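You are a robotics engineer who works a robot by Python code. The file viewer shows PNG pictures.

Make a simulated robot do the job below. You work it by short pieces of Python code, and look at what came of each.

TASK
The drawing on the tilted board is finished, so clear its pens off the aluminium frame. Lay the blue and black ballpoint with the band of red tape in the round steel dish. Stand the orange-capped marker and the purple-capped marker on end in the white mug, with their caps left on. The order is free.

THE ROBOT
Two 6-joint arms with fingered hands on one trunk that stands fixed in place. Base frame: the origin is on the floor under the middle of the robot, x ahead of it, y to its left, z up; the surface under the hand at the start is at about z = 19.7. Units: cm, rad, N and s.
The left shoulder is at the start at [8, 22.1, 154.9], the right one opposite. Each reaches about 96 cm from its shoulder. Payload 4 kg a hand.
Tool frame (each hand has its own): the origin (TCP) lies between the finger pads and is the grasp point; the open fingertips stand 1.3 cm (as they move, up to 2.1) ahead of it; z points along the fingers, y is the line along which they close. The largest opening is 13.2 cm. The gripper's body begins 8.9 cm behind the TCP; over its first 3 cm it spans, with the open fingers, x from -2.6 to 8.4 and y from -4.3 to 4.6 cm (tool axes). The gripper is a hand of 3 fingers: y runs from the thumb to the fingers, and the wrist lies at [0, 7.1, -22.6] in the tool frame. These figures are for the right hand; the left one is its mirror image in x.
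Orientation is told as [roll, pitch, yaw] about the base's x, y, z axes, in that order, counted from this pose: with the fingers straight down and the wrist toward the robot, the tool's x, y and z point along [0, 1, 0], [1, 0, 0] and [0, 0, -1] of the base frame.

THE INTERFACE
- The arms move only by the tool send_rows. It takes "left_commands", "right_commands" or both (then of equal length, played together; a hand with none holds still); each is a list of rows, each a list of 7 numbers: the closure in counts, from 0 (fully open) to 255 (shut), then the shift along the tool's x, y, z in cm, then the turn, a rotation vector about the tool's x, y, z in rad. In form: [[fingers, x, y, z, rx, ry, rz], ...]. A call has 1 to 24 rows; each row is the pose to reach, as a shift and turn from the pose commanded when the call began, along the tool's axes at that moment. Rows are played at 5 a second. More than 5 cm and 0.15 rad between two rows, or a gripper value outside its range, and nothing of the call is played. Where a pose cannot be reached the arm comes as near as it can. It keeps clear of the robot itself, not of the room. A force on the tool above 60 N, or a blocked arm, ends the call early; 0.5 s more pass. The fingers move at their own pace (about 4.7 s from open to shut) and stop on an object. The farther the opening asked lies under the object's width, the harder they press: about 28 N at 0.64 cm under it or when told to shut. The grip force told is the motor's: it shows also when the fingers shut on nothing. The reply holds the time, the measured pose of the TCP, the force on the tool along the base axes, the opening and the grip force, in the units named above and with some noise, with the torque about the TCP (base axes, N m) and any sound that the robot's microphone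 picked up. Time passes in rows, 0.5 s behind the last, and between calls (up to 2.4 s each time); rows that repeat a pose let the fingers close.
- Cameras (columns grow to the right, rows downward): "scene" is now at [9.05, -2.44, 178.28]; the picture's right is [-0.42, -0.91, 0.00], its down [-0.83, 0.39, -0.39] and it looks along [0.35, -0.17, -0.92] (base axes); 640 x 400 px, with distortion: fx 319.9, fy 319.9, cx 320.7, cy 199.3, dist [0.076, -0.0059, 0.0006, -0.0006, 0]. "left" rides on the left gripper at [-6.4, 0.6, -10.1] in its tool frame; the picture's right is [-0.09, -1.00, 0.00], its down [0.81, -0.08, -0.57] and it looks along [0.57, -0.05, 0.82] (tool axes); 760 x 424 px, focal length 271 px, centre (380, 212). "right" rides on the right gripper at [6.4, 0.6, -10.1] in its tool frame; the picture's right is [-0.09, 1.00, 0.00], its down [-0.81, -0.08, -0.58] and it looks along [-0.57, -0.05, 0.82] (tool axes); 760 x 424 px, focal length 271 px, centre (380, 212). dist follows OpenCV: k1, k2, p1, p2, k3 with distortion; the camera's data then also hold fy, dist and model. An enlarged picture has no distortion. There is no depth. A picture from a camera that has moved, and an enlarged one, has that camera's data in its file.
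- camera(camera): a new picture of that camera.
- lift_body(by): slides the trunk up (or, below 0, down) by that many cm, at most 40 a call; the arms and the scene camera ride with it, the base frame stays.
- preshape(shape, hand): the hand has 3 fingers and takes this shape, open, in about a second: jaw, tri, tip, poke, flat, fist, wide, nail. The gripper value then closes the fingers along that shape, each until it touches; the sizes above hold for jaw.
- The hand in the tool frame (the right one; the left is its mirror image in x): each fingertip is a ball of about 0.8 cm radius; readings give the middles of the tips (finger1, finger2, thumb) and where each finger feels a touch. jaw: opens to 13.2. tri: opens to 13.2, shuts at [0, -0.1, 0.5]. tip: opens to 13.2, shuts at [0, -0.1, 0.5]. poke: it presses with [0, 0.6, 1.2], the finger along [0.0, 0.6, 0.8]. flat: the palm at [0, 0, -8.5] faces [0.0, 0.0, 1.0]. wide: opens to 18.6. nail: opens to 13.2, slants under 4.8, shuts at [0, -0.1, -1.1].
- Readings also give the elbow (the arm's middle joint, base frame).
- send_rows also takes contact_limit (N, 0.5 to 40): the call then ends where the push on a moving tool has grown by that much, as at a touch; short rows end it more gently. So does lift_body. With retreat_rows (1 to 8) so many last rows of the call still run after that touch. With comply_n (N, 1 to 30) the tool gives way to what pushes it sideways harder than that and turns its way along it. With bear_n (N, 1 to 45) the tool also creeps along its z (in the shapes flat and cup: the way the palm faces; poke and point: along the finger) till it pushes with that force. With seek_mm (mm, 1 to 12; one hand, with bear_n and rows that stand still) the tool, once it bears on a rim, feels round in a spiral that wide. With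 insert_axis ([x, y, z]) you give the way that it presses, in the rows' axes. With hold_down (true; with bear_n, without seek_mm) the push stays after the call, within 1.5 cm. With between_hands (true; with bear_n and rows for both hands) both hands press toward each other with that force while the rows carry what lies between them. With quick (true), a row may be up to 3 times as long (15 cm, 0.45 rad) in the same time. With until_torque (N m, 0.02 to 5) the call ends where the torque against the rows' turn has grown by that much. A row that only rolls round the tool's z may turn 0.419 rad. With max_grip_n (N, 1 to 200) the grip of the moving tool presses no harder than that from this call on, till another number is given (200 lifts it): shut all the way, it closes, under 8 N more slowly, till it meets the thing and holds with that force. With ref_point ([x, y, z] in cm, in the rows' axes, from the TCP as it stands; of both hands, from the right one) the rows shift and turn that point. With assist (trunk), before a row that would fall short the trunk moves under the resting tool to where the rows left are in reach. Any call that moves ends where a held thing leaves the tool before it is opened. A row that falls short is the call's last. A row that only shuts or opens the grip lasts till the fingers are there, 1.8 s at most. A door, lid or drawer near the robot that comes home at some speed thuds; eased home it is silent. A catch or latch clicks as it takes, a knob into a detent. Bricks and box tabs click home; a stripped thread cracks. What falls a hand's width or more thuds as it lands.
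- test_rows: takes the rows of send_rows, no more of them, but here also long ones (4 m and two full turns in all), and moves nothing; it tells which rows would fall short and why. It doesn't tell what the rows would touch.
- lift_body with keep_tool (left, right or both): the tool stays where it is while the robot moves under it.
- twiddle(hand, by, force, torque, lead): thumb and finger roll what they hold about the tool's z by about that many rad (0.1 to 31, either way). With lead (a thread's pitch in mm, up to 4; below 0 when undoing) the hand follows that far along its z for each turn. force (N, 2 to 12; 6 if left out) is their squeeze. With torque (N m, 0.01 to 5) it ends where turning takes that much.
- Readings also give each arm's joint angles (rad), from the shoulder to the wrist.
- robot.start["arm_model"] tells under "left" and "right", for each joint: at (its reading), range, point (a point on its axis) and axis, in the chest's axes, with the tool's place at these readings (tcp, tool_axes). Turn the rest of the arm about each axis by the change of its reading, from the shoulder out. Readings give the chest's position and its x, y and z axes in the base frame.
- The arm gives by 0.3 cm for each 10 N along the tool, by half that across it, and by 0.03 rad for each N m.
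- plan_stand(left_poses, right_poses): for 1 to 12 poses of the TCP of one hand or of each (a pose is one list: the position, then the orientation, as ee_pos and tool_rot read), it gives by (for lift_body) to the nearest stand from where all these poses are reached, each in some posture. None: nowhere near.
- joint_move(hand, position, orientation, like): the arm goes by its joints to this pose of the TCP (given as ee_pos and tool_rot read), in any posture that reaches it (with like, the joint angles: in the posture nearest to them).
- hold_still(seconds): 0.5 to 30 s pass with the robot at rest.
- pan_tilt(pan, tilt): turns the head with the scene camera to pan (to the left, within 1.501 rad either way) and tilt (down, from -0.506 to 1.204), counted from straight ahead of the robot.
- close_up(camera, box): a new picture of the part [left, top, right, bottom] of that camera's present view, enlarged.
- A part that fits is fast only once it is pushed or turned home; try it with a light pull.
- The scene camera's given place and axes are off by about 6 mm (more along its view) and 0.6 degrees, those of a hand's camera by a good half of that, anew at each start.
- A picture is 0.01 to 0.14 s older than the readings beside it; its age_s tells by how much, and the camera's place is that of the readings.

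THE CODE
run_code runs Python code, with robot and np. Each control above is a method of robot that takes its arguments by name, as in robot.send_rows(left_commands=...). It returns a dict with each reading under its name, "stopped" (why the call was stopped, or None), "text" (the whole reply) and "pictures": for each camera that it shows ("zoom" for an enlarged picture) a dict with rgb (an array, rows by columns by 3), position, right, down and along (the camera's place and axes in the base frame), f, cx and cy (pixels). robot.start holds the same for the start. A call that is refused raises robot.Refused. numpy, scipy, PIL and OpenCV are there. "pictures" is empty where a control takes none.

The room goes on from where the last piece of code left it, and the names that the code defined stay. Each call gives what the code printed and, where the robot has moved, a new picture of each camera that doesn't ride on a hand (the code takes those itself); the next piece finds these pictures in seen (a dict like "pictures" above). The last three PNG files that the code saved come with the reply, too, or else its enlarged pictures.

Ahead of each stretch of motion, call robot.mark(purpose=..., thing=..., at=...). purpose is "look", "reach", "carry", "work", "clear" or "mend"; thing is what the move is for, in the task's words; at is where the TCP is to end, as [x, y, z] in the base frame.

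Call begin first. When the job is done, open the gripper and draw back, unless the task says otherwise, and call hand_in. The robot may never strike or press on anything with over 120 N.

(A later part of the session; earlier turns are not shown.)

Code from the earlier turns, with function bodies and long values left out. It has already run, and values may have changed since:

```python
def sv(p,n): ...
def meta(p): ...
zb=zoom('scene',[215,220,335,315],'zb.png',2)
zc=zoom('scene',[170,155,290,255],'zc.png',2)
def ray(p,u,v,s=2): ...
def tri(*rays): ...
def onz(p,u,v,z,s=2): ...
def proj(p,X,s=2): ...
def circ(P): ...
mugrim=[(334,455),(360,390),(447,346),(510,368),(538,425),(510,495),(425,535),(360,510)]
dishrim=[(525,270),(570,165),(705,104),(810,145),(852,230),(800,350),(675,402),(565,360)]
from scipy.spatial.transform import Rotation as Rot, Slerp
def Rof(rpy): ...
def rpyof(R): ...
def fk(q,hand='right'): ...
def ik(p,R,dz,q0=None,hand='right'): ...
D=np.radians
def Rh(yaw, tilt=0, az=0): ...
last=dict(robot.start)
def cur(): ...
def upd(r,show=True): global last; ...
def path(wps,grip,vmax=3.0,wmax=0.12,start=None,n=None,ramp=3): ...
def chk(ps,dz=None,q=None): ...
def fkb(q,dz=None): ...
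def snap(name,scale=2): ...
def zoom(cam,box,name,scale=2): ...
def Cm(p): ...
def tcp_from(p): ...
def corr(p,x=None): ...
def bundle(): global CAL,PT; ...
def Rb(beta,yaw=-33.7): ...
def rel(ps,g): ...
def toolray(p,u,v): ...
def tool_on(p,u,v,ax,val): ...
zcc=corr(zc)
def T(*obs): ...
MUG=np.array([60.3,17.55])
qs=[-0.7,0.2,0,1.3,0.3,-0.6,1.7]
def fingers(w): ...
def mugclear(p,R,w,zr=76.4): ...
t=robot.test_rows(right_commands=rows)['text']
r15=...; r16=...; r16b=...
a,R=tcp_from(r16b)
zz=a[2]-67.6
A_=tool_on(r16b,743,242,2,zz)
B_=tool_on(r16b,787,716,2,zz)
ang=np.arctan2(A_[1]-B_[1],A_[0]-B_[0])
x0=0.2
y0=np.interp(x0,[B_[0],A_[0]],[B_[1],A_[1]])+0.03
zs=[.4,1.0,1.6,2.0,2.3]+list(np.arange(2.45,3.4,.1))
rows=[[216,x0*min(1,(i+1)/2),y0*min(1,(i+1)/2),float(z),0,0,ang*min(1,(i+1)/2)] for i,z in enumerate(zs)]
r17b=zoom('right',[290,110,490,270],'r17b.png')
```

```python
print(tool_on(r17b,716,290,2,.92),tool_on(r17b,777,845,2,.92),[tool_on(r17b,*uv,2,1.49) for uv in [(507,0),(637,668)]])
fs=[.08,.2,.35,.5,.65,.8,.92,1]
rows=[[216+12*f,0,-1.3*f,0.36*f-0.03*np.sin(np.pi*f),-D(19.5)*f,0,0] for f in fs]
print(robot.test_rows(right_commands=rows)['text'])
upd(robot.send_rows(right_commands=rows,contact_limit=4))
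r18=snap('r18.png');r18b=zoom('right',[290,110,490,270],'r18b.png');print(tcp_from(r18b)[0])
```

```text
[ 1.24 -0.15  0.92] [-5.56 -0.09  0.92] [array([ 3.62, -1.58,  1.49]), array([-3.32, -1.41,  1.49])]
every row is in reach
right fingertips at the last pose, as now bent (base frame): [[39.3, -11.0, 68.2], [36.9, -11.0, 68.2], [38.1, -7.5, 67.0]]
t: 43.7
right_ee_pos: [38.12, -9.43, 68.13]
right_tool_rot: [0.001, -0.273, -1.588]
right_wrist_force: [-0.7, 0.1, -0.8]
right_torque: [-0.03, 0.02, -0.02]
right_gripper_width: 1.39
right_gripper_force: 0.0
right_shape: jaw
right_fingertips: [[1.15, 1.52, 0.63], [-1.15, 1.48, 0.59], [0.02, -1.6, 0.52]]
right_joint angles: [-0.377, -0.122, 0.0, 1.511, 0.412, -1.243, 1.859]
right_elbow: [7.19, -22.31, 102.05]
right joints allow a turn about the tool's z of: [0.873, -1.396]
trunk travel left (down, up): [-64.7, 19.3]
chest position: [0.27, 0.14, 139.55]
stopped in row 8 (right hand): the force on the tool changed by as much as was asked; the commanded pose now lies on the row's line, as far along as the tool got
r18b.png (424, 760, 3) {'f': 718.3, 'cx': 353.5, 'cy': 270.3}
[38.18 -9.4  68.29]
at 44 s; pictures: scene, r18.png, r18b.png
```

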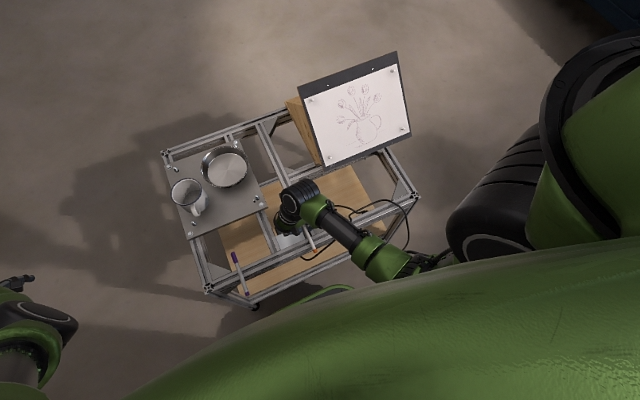

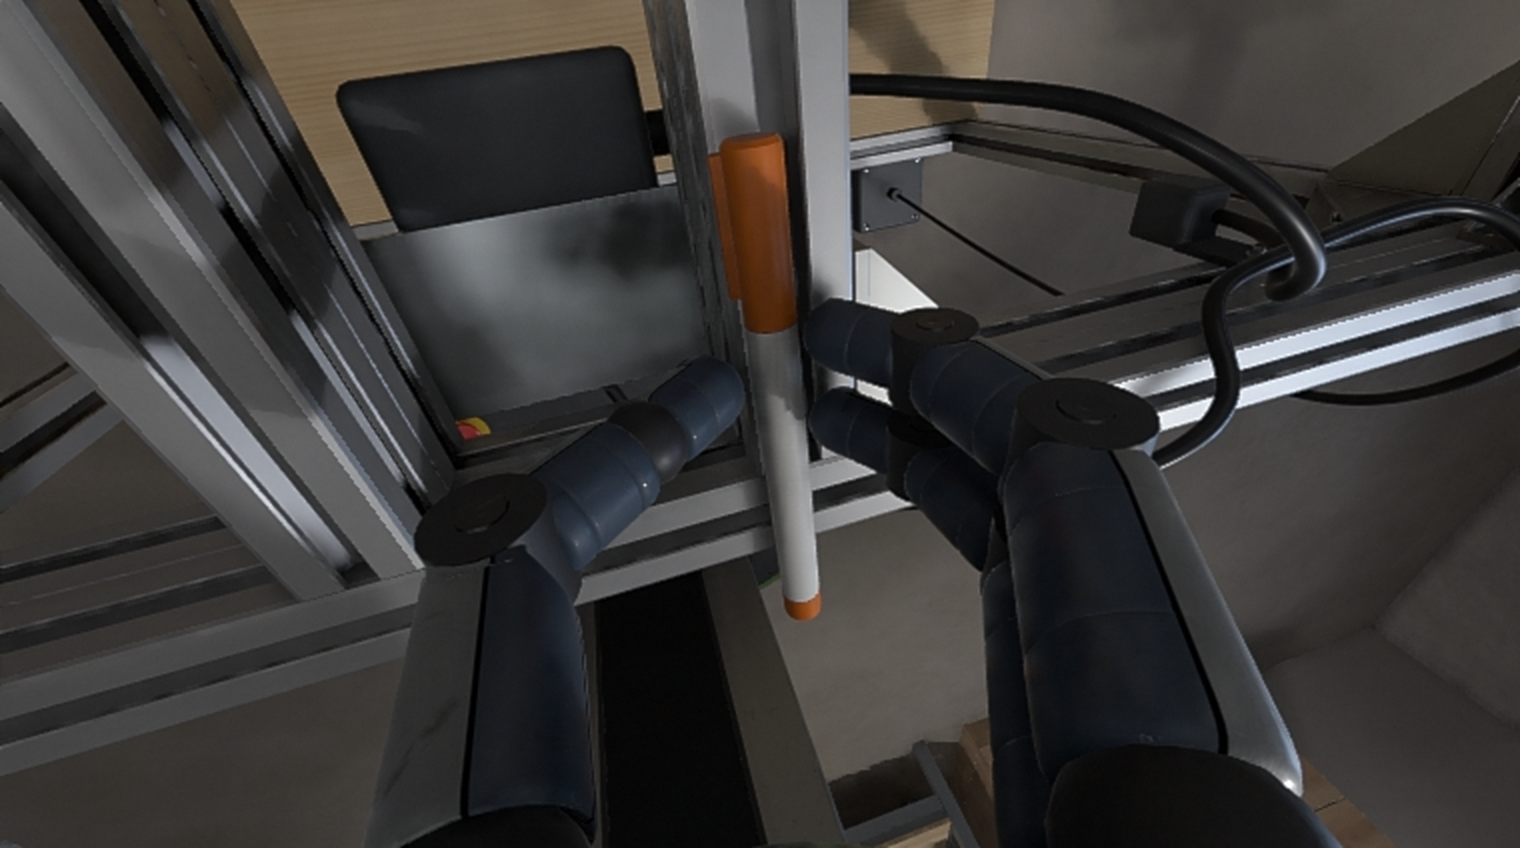

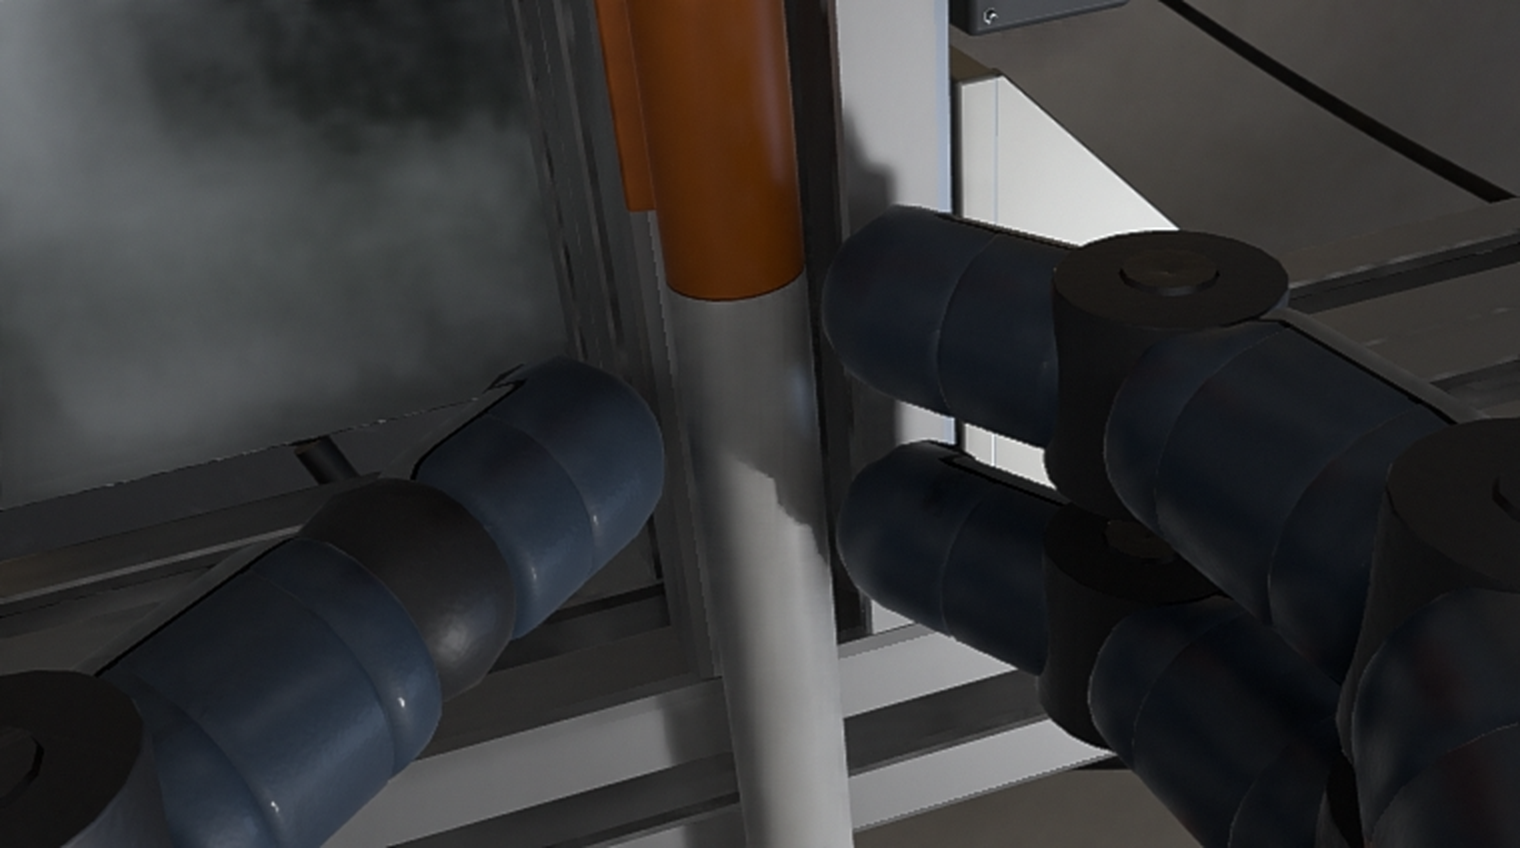

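```python
r18c=zoom('right',[290,55,490,320],'r18c.png')
def L(p,a,b,z): 
    A=tool_on(p,*a,2,z);B=tool_on(p,*b,2,z);return round(float(np.linalg.norm(A-B)),2),A,B
print('r16',L(r16,(757,110),(795,545),3.55),'r15',L(r15,(759,90),(788,419),11.5))
for z in (.4,.6,.8,1.0): print(z,L(r18,(751,142),(803,608),z))
def dia(p,a,b,z):
    o,d1=toolray(p,*a);o,d2=toolray(p,*b)
    a1=np.arctan2(d1[1],d1[2]);a2=np.arctan2(d2[1],d2[2]);return round(float(2*(z-o[2])/np.cos((a1+a2)/2)*np.sin(abs(a2-a1)/2)),3)
print(dia(r17b,(650,292),(783,280),.92),dia(r17b,(723,845),(830,845),.92),dia(r18b,(667,282),(805,268),.92),dia(r18b,(748,845),(853,845),.92))
a,R=tcp_from(r18b)
print([onz(corr(r18b),*uv,66.9) for uv in [(645,215),(715,675),(950,0),(955,430)]],onz(corr(r18b),736,280,67.47),onz(corr(r18b),800,845,67.47))
print([a+R@np.array(t) for t in last['right_fingertips']])
```

```text
r18c.png (424, 760, 3) {'f': 433.7, 'cx': 364.0, 'cy': 251.2}
r16 (14.02, array([5.3 , 0.09, 3.55]), array([-8.72,  0.1 ,  3.55])) r15 (13.74, array([ 5.2 ,  0.11, 11.5 ]), array([-8.54,  0.19, 11.5 ]))
0.4 (13.25, array([ 5.09, -0.02,  0.4 ]), array([-8.16,  0.22,  0.4 ]))
0.6 (13.5, array([ 5.06, -0.02,  0.6 ]), array([-8.43,  0.22,  0.6 ]))
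0.8 (13.75, array([ 5.04, -0.03,  0.8 ]), array([-8.71,  0.22,  0.8 ]))
1.0 (14.0, array([ 5.01, -0.03,  1.  ]), array([-8.98,  0.22,  1.  ]))
1.129 1.19 1.167 1.168
[array([40.01, -9.11, 66.9 ]), array([34.88, -9.14, 66.9 ]), array([ 41.28, -11.91,  66.9 ]), array([ 37.13, -11.89,  66.9 ])] [39.51 -9.69 67.47] [32.64 -9.71 67.47]
[array([ 39.3 , -11.06,  68.1 ]), array([ 37.  , -10.97,  68.12]), array([38.22, -8.01, 67.35])]
at 44 s; pictures: r18c.png
```

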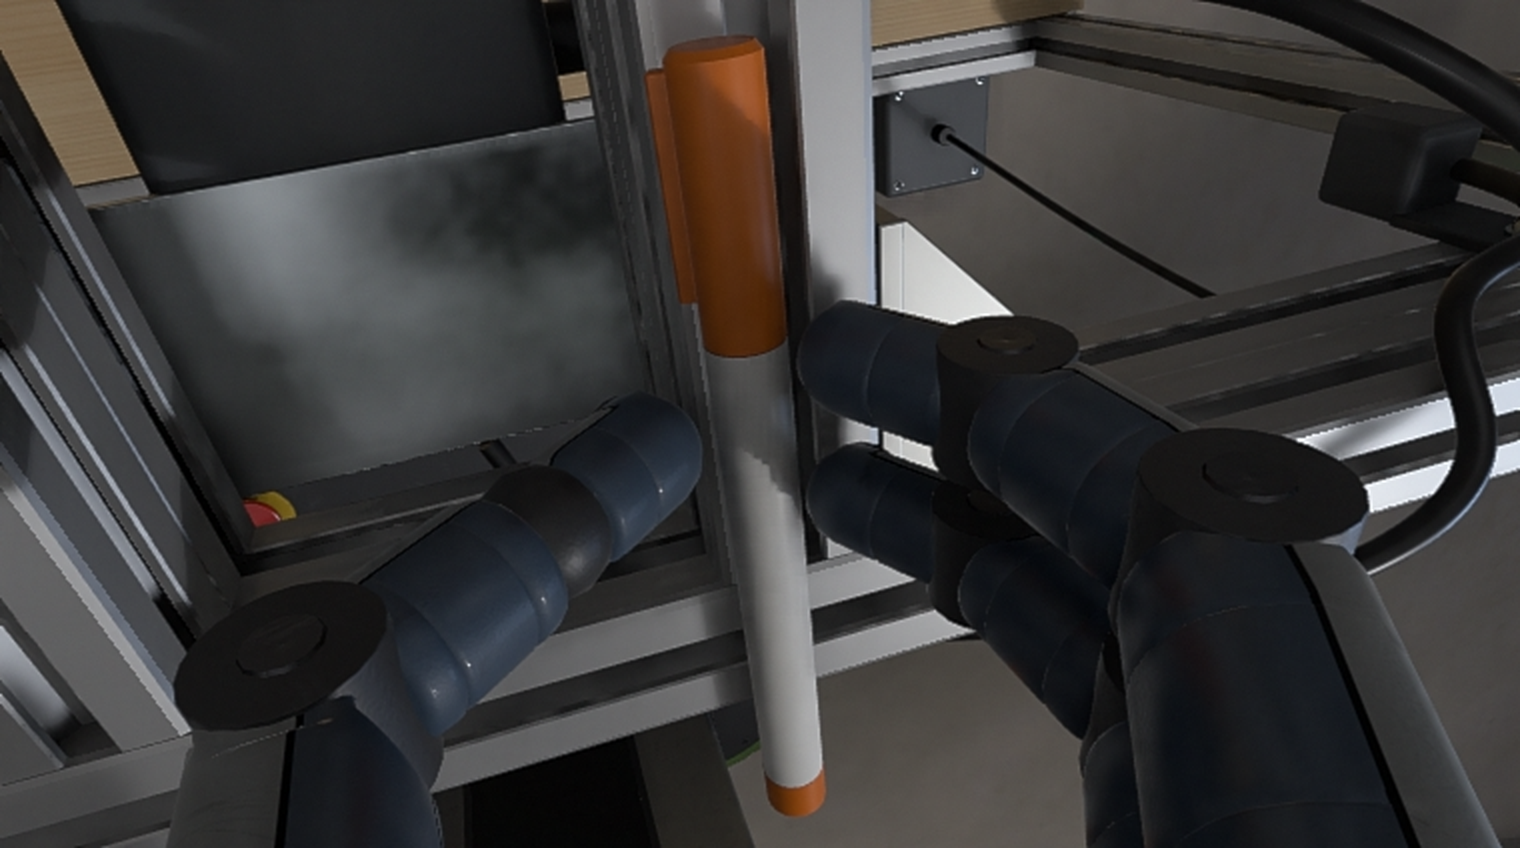

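```python
rows=[[228,0,0,0.04,-0.05,0,-0.008],[228,0,0,0.08,-0.1,0,-0.016],[228,0,0,0.08,-0.1,0,-0.016],[255,0,0,0.08,-0.1,0,-0.016],[255,0,0,0.08,-0.1,0,-0.016]]
upd(robot.send_rows(right_commands=rows,ref_point=[0,1.5,0.5],max_grip_n=5))
r19b=zoom('right',[290,55,490,320],'r19b.png');print(tcp_from(r19b)[0])
```

```text
t: 46.0
right_ee_pos: [37.96, -9.46, 67.97]
right_tool_rot: [-0.005, -0.374, -1.571]
right_wrist_force: [0.1, 1.8, 1.2]
right_mean force: [0.0, 0.99, 0.06]
right_torque: [0.07, -0.01, -0.02]
right_gripper_width: 0.85
right_gripper_force: 5.3
right_shape: jaw
right_fingertips: [[1.23, 1.02, 0.52], [-1.25, 1.03, 0.55], [0.03, -1.5, 0.49]]
right_touch: [[1.18, 0.36, 0.51], [-1.09, 0.4, 0.48], [0.04, -0.79, 0.51]]
right_joint angles: [-0.442, -0.093, 0.0, 1.477, 0.311, -1.257, 1.936]
right_elbow: [8.03, -22.06, 102.11]
right joints allow a turn about the tool's z of: [0.698, -1.396]
trunk travel left (down, up): [-64.7, 19.3]
chest position: [0.3, 0.19, 139.55]
r19b.png (424, 760, 3) {'f': 433.7, 'cx': 364.0, 'cy': 251.2}
[38.14 -9.29 68.02]
at 46 s; pictures: scene, r19b.png
```

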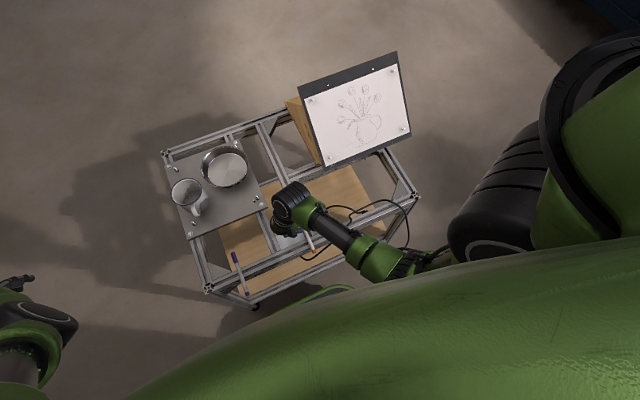

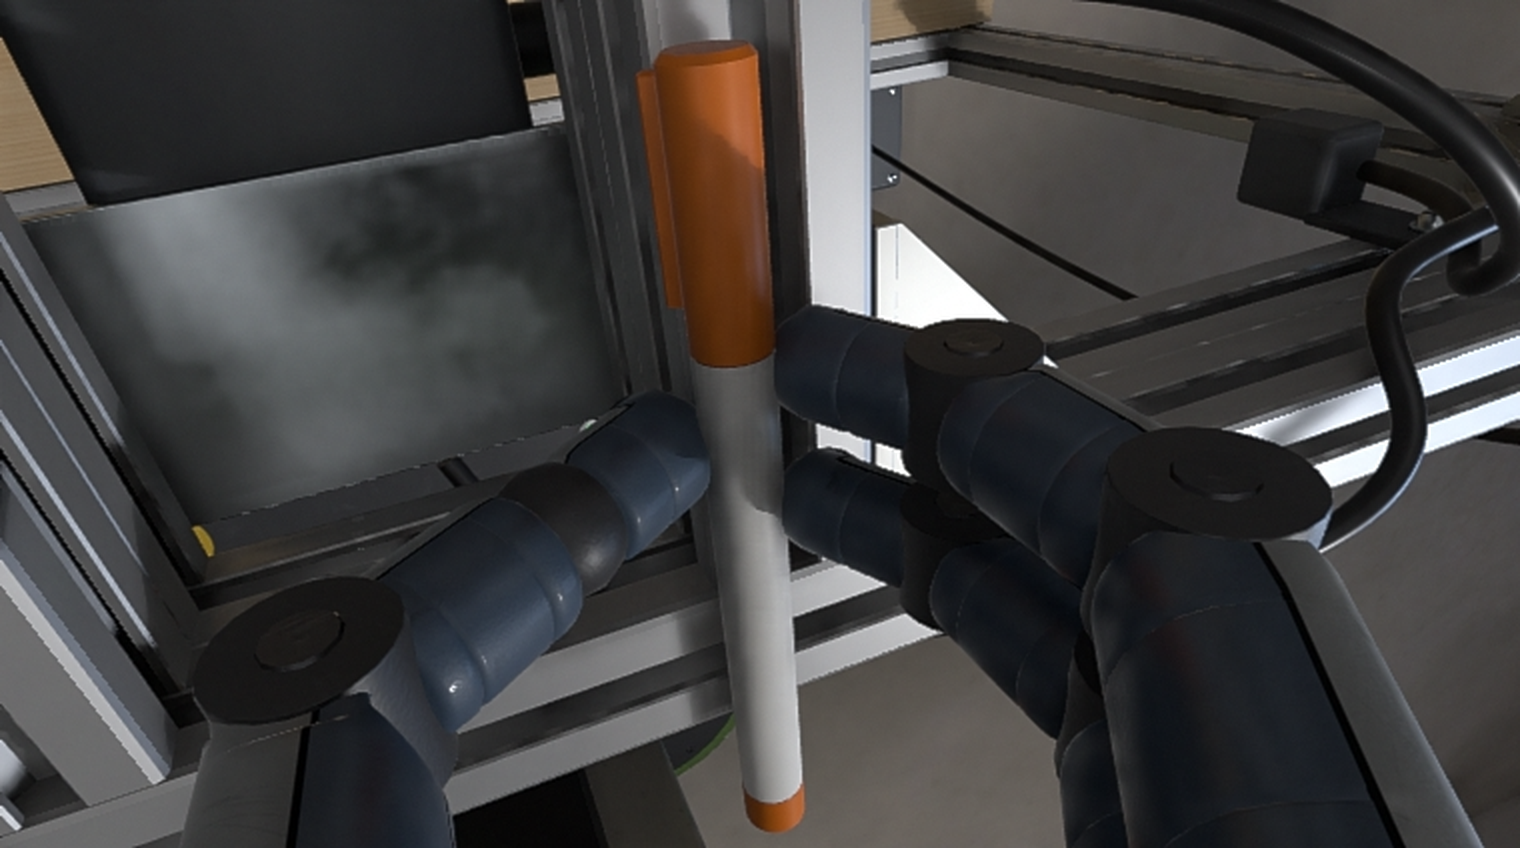

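```python
robot.mark(purpose='carry',thing='orange-capped marker',at=[62,18.2,78.3])
p,R=cur()
def Rm(tilt,az,beta=0): return Rh(-90,tilt,az)@Rot.from_euler('x',-D(beta)).as_matrix()
rows,ps=path([(p+[0.3,0.15,1.5],Rm(0,0,21)),([46,-7.5,73.5],Rm(12,2,17)),([54,5,82],Rm(40,12,8))],255,vmax=1.6,wmax=.07,ramp=6)
print(len(rows));chk(ps[::3])
t=robot.test_rows(right_commands=rows)['text'];print(t)
if 'every row' in t: upd(robot.send_rows(right_commands=rows))
r20=snap('r20.png');r20b=zoom('right',[290,55,490,320],'r20b.png');print(tcp_from(r20b)[0])
```

```text
23
[37.99 -9.44 68.23] [ -0. -21. -90.] [-0.44 -0.09  0.    1.48  0.31 -1.26  1.94] 0.0
[38.9  -9.13 70.29] [  1. -21. -90.] [-0.44 -0.1   0.    1.54  0.31 -1.3   1.94] 0.0
[42.85 -8.39 72.11] [  6. -19. -91.] [-0.41 -0.06  0.    1.56  0.31 -1.27  1.89] 0.0
[46.82 -7.05 74.12] [ 15. -16. -92.] [-0.41 -0.05  0.    1.59  0.33 -1.18  1.81] 0.0
[49.8  -4.41 76.58] [ 23. -12. -90.] [-0.43 -0.05  0.    1.63  0.36 -1.08  1.73] 0.0
[52.03 -0.96 78.85] [ 31.  -9. -87.] [-0.47 -0.04  0.    1.64  0.39 -0.99  1.65] 0.0
[53.45  2.72 80.86] [ 37.  -7. -85.] [-0.53 -0.02  0.    1.63  0.42 -0.9   1.59] 0.0
[53.96  4.77 81.89] [ 40.  -6. -83.] [-0.56 -0.01  0.    1.63  0.43 -0.85  1.56] 0.0
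every row is in reach
right fingertips at the last pose, as now bent (base frame): [[55.4, 4.2, 82.6], [53.6, 3.8, 81.0], [54.1, 6.4, 81.6]]
t: 51.0
right_ee_pos: [54.1, 5.02, 82.04]
right_tool_rot: [0.705, -0.111, -1.45]
right_wrist_force: [0.3, -0.1, -0.3]
right_torque: [0.01, 0.05, 0.03]
right_gripper_width: 0.9
right_gripper_force: 5.4
right_shape: jaw
right_fingertips: [[1.23, 1.02, 0.52], [-1.11, 1.1, 0.54], [0.03, -1.5, 0.49]]
right_touch: [[1.05, 0.41, 0.42], [-1.24, 0.38, 0.5], [0.06, -0.69, 0.38]]
right_joint angles: [-0.56, -0.01, 0.0, 1.635, 0.424, -0.852, 1.557]
right_elbow: [10.79, -20.22, 101.77]
right joints allow a turn about the tool's z of: [0.698, -5.061]
trunk travel left (down, up): [-64.7, 19.3]
chest position: [0.31, 0.19, 139.55]
r20b.png (424, 760, 3) {'f': 433.7, 'cx': 364.0, 'cy': 251.2}
[54.03  5.11 82.11]
at 51 s; pictures: scene, r20.png, r20b.png
```

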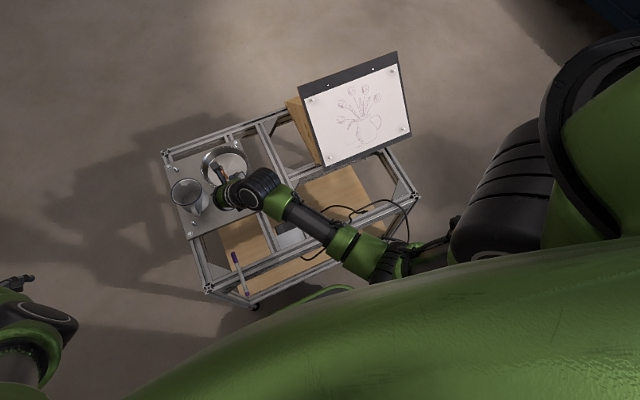

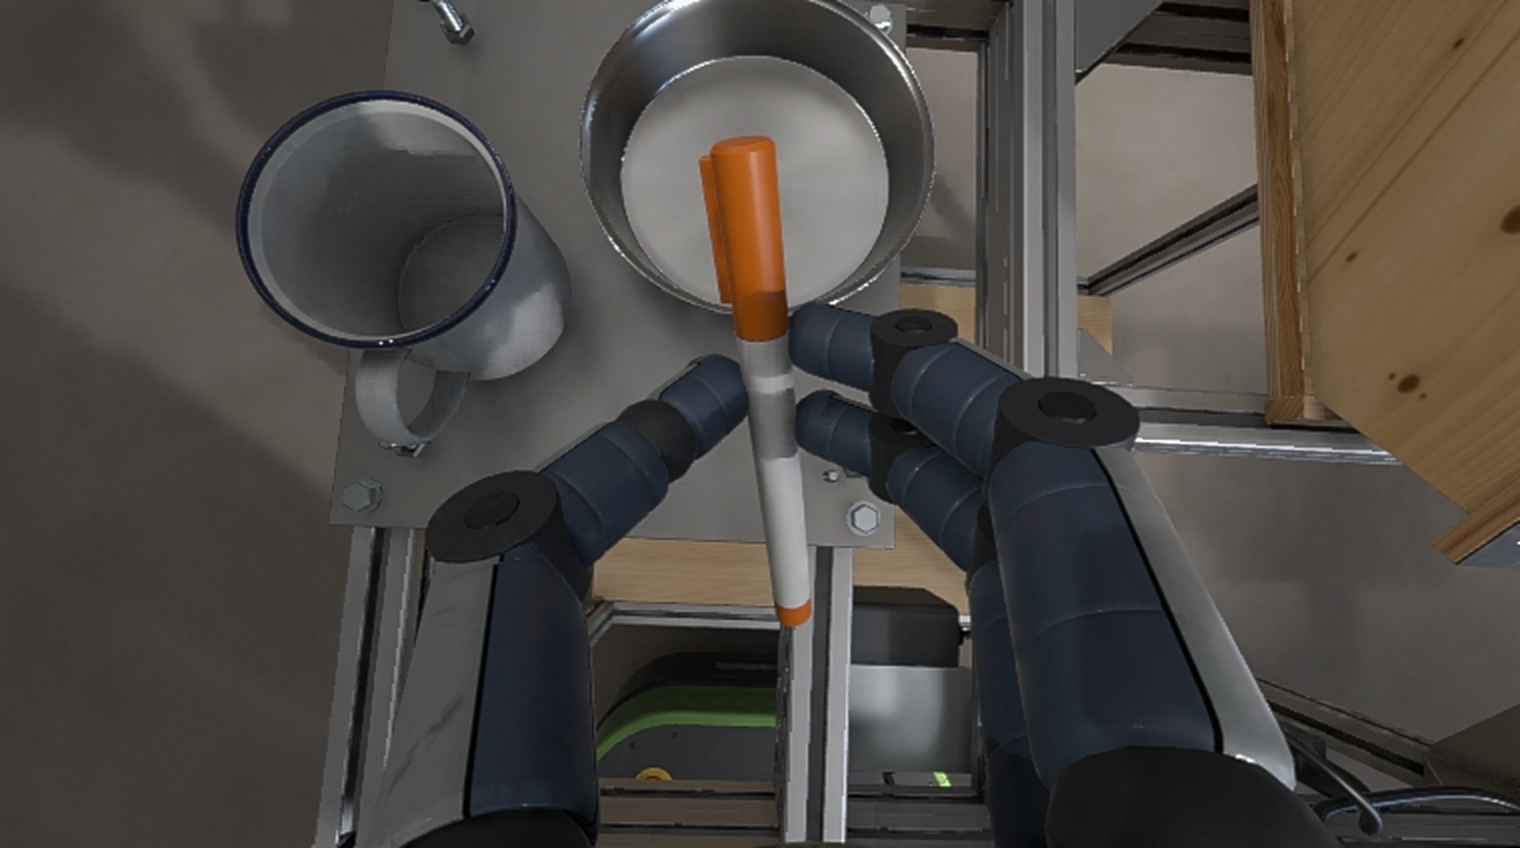

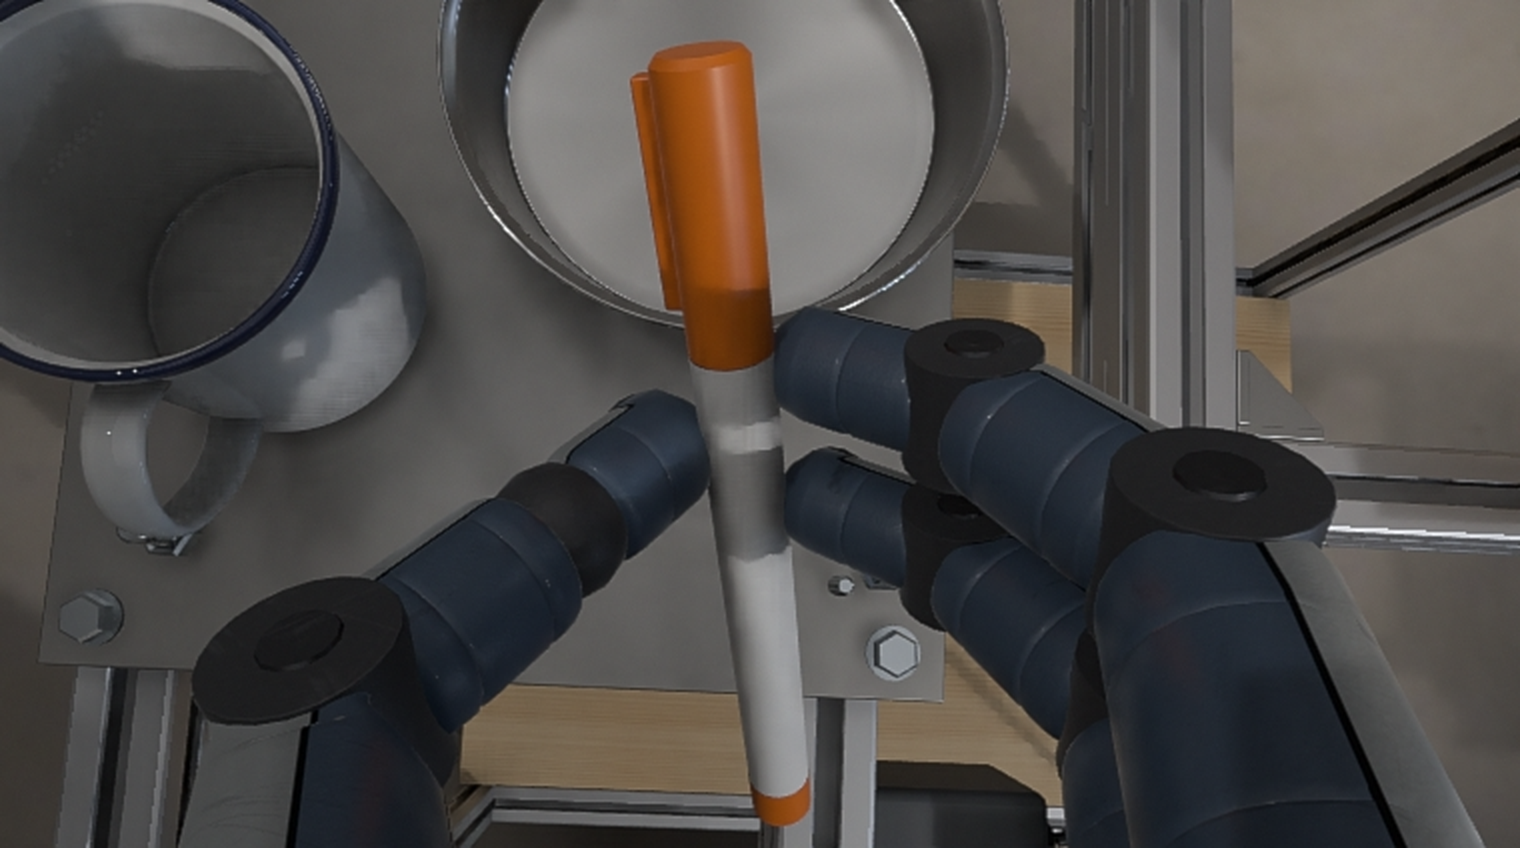

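```python
mr=[(242,220),(265,155),(320,108),(385,94),(455,117),(500,165),(511,215),(495,275),(445,325),(380,345),(310,330),(260,282)]
dr=[(581,150),(600,75),(660,5),(850,5),(915,75),(935,150),(910,240),(850,296),(690,303),(610,240)]
df=[(622,180),(650,105),(755,56),(850,97),(888,180),(860,260),(655,262)]
for z in (75.5,76,76.5,77,77.5): print('mug',z,circ([onz(corr(r20),*q,z) for q in mr]),circ([onz(zcc,*q,z) for q in mugrim]))
for z in (70.5,71,71.5,72): print('dish',z,circ([onz(corr(r20),*q,z) for q in dr]),circ([onz(zcc,*q,z) for q in dishrim]))
for z in (68,68.5): print('floor',z,circ([onz(corr(r20),*q,z) for q in df]))
print(T((r20b,40,661),(zc,440,768)),T((r20b,942,701),(zc,988,535)))
print('mug floor',[circ([onz(corr(r20b),*q,z) for q in [(158,350),(148,290),(170,225),(220,183),(290,165)]]) for z in (68.3,68.8)])
print(L(r20b,(700,57),(781,803),.5),L(r19b,(707,55),(774,810),.5))
```

```text
mug 75.5 (array([60.66, 18.72]), np.float64(4.51), np.float64(0.04)) (array([60.69, 17.71]), np.float64(4.31), np.float64(0.03))
mug 76 (array([60.43, 18.38]), np.float64(4.39), np.float64(0.03)) (array([60.44, 17.62]), np.float64(4.29), np.float64(0.03))
mug 76.5 (array([60.2 , 18.03]), np.float64(4.27), np.float64(0.03)) (array([60.19, 17.52]), np.float64(4.27), np.float64(0.03))
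mug 77 (array([59.97, 17.69]), np.float64(4.15), np.float64(0.03)) (array([59.94, 17.43]), np.float64(4.25), np.float64(0.03))
mug 77.5 (array([59.74, 17.35]), np.float64(4.03), np.float64(0.03)) (array([59.69, 17.33]), np.float64(4.23), np.float64(0.03))
dish 70.5 (array([67.63,  5.5 ]), np.float64(8.22), np.float64(0.07)) (array([67.3 ,  5.23]), np.float64(7.55), np.float64(0.05))
dish 71 (array([67.31,  5.51]), np.float64(8.05), np.float64(0.07)) (array([67.03,  5.2 ]), np.float64(7.51), np.float64(0.05))
dish 71.5 (array([66.98,  5.52]), np.float64(7.87), np.float64(0.07)) (array([66.76,  5.17]), np.float64(7.48), np.float64(0.05))
dish 72 (array([66.65,  5.53]), np.float64(7.7), np.float64(0.07)) (array([66.49,  5.13]), np.float64(7.44), np.float64(0.05))
floor 68 (array([67.34,  5.59]), np.float64(6.71), np.float64(0.04))
floor 68.5 (array([67.05,  5.6 ]), np.float64(6.58), np.float64(0.04))
(array([49.32, 23.46, 69.06]), [0.16, 0.16]) (array([49.31, -2.  , 67.96]), [0.17, 0.17])
mug floor [(array([60.47, 18.4 ]), np.float64(3.99), np.float64(0.02)), (array([60.31, 18.16]), np.float64(3.92), np.float64(0.02))]
(13.51, array([ 5.03, -0.17,  0.5 ]), array([-8.48, -0.1 ,  0.5 ])) (13.73, array([ 5.04, -0.09,  0.5 ]), array([-8.69, -0.25,  0.5 ]))
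at 51 s; pictures: none, as the robot has not moved
```

```python
MUG=np.array([60.1,17.85]);az=32
d=np.array([np.cos(D(az)),np.sin(D(az))]);Pm=np.r_[MUG+1.8*d,78.8]
robot.mark(purpose='carry',thing='orange-capped marker',at=list(map(float,Pm)))
rows,ps=path([([57.5,11.5,85.8],Rm(56,22,3)),([Pm[0],Pm[1],86.8],Rm(70,az))],255,vmax=1.6,wmax=.07,ramp=5)
print(len(rows));print(np.array([p+R@[-8.6,-.15,.4] for p,R in ps]))
t=robot.test_rows(right_commands=rows)['text'];print(t)
if 'every row' in t: upd(robot.send_rows(right_commands=rows))
r21=snap('r21.png');r21b=zoom('right',[250,55,520,390],'r21b.png');print(tcp_from(r21b)[0])
```

```text
15
[[48.09  3.96 76.31]
 [48.44  4.36 76.55]
 [48.98  4.97 76.89]
 [49.73  5.81 77.32]
 [50.69  6.9  77.78]
 [51.7   8.05 78.14]
 [52.75  9.29 78.38]
 [53.86 10.61 78.48]
 [54.96 11.96 78.57]
 [56.06 13.34 78.64]
 [57.16 14.73 78.67]
 [58.04 15.86 78.66]
 [58.7  16.71 78.63]
 [59.15 17.29 78.6 ]
 [59.37 17.57 78.58]]
every row is in reach
right fingertips at the last pose, as now bent (base frame): [[62.9, 18.4, 87.8], [62.2, 17.9, 85.6], [61.2, 20.1, 86.7]]
t: 55.1
right_ee_pos: [61.57, 18.74, 86.96]
right_tool_rot: [1.226, 0.005, -1.012]
right_wrist_force: [0.0, 1.2, -0.4]
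right_torque: [0.0, -0.02, 0.02]
right_gripper_width: 0.9
right_gripper_force: 5.1
right_shape: jaw
right_fingertips: [[1.23, 1.02, 0.52], [-1.11, 1.1, 0.54], [0.03, -1.5, 0.49]]
right_touch: [[1.05, 0.36, 0.38], [-1.13, 0.38, 0.48], [-0.04, -0.74, 0.4]]
right_joint angles: [-0.539, 0.234, 0.0, 1.176, 1.367, -0.737, 0.269]
right_elbow: [18.44, -15.62, 103.85]
right joints allow a turn about the tool's z of: [1.047, -4.538]
trunk travel left (down, up): [-64.7, 19.3]
chest position: [0.28, 0.27, 139.38]
r21b.png (424, 760, 3) {'f': 343.1, 'cx': 373.7, 'cy': 198.7}
[61.59 18.87 87.11]
at 55 s; pictures: scene, r21.png, r21b.png
```

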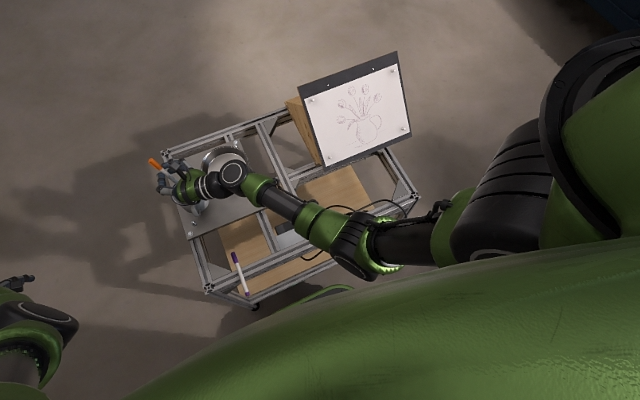

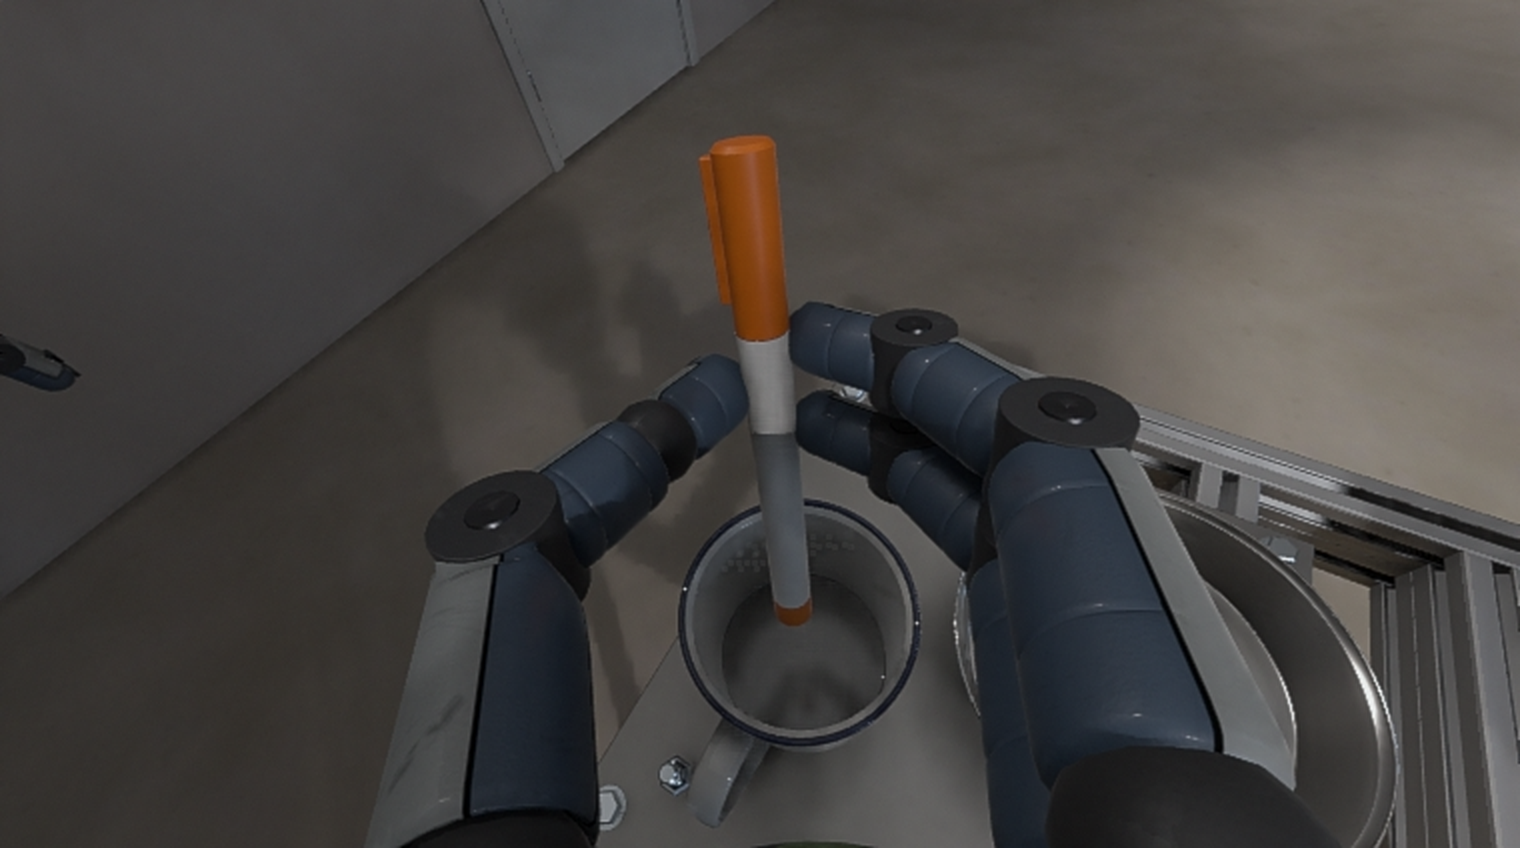

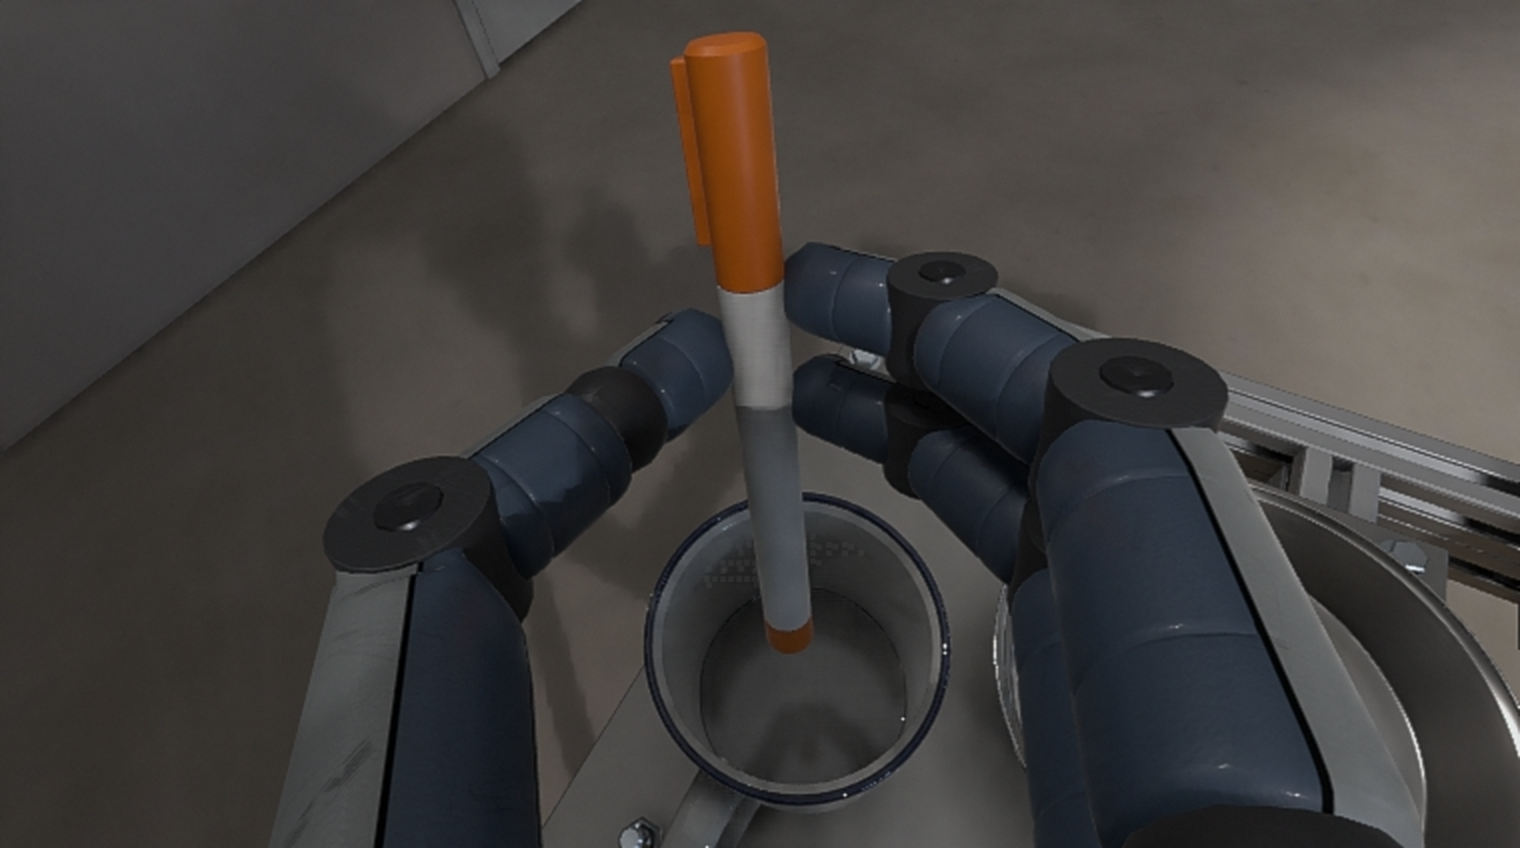

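```python
mr2=[(648,640),(672,560),(730,510),(815,496),(885,527),(935,590),(947,655),(920,740),(860,789),(790,799),(715,772),(665,712)]
for z in (76,76.5,77,77.5): print(z,circ([onz(corr(r21b),*q,z) for q in mr2]),circ([onz(corr(r20),*q,z) for q in mr]))
p,R=cur();print(mugclear(p-np.r_[MUG,8.0],R,2.2,zr=77.0))
upd(robot.lift_body(by=-8.0,contact_limit=3))
r22=snap('r22.png');zg=zoom('scene',[120,120,260,250],'zg.png')
```

```text
76 (array([60.44, 18.22]), np.float64(4.41), np.float64(0.04)) (array([60.43, 18.38]), np.float64(4.39), np.float64(0.03))
76.5 (array([60.32, 18.14]), np.float64(4.3), np.float64(0.03)) (array([60.2 , 18.03]), np.float64(4.27), np.float64(0.03))
77 (array([60.2 , 18.05]), np.float64(4.2), np.float64(0.03)) (array([59.97, 17.69]), np.float64(4.15), np.float64(0.03))
77.5 (array([60.07, 17.96]), np.float64(4.09), np.float64(0.03)) (array([59.74, 17.35]), np.float64(4.03), np.float64(0.03))
0.46923970076258414
t: 60.7
right_ee_pos: [61.43, 18.82, 78.93]
right_tool_rot: [1.227, 0.003, -1.008]
right_wrist_force: [0.6, 0.1, -0.5]
right_torque: [-0.02, 0.02, 0.0]
right_gripper_width: 0.85
right_gripper_force: 4.8
right_shape: jaw
right_fingertips: [[1.23, 1.02, 0.52], [-1.16, 0.97, 0.44], [0.03, -1.5, 0.49]]
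right_touch: [[1.17, 0.42, 0.47], [-1.18, 0.39, 0.45], [0.03, -0.67, 0.42]]
right_joint angles: [-0.541, 0.236, 0.0, 1.169, 1.372, -0.735, 0.262]
right_elbow: [18.55, -15.77, 95.87]
trunk travel left (down, up): [-56.7, 27.3]
chest position: [0.38, 0.11, 131.49]
zg.png (397, 640, 3) {'f': 982.4, 'cx': 712.1, 'cy': 241.7}
at 61 s; pictures: scene, r22.png, zg.png
```

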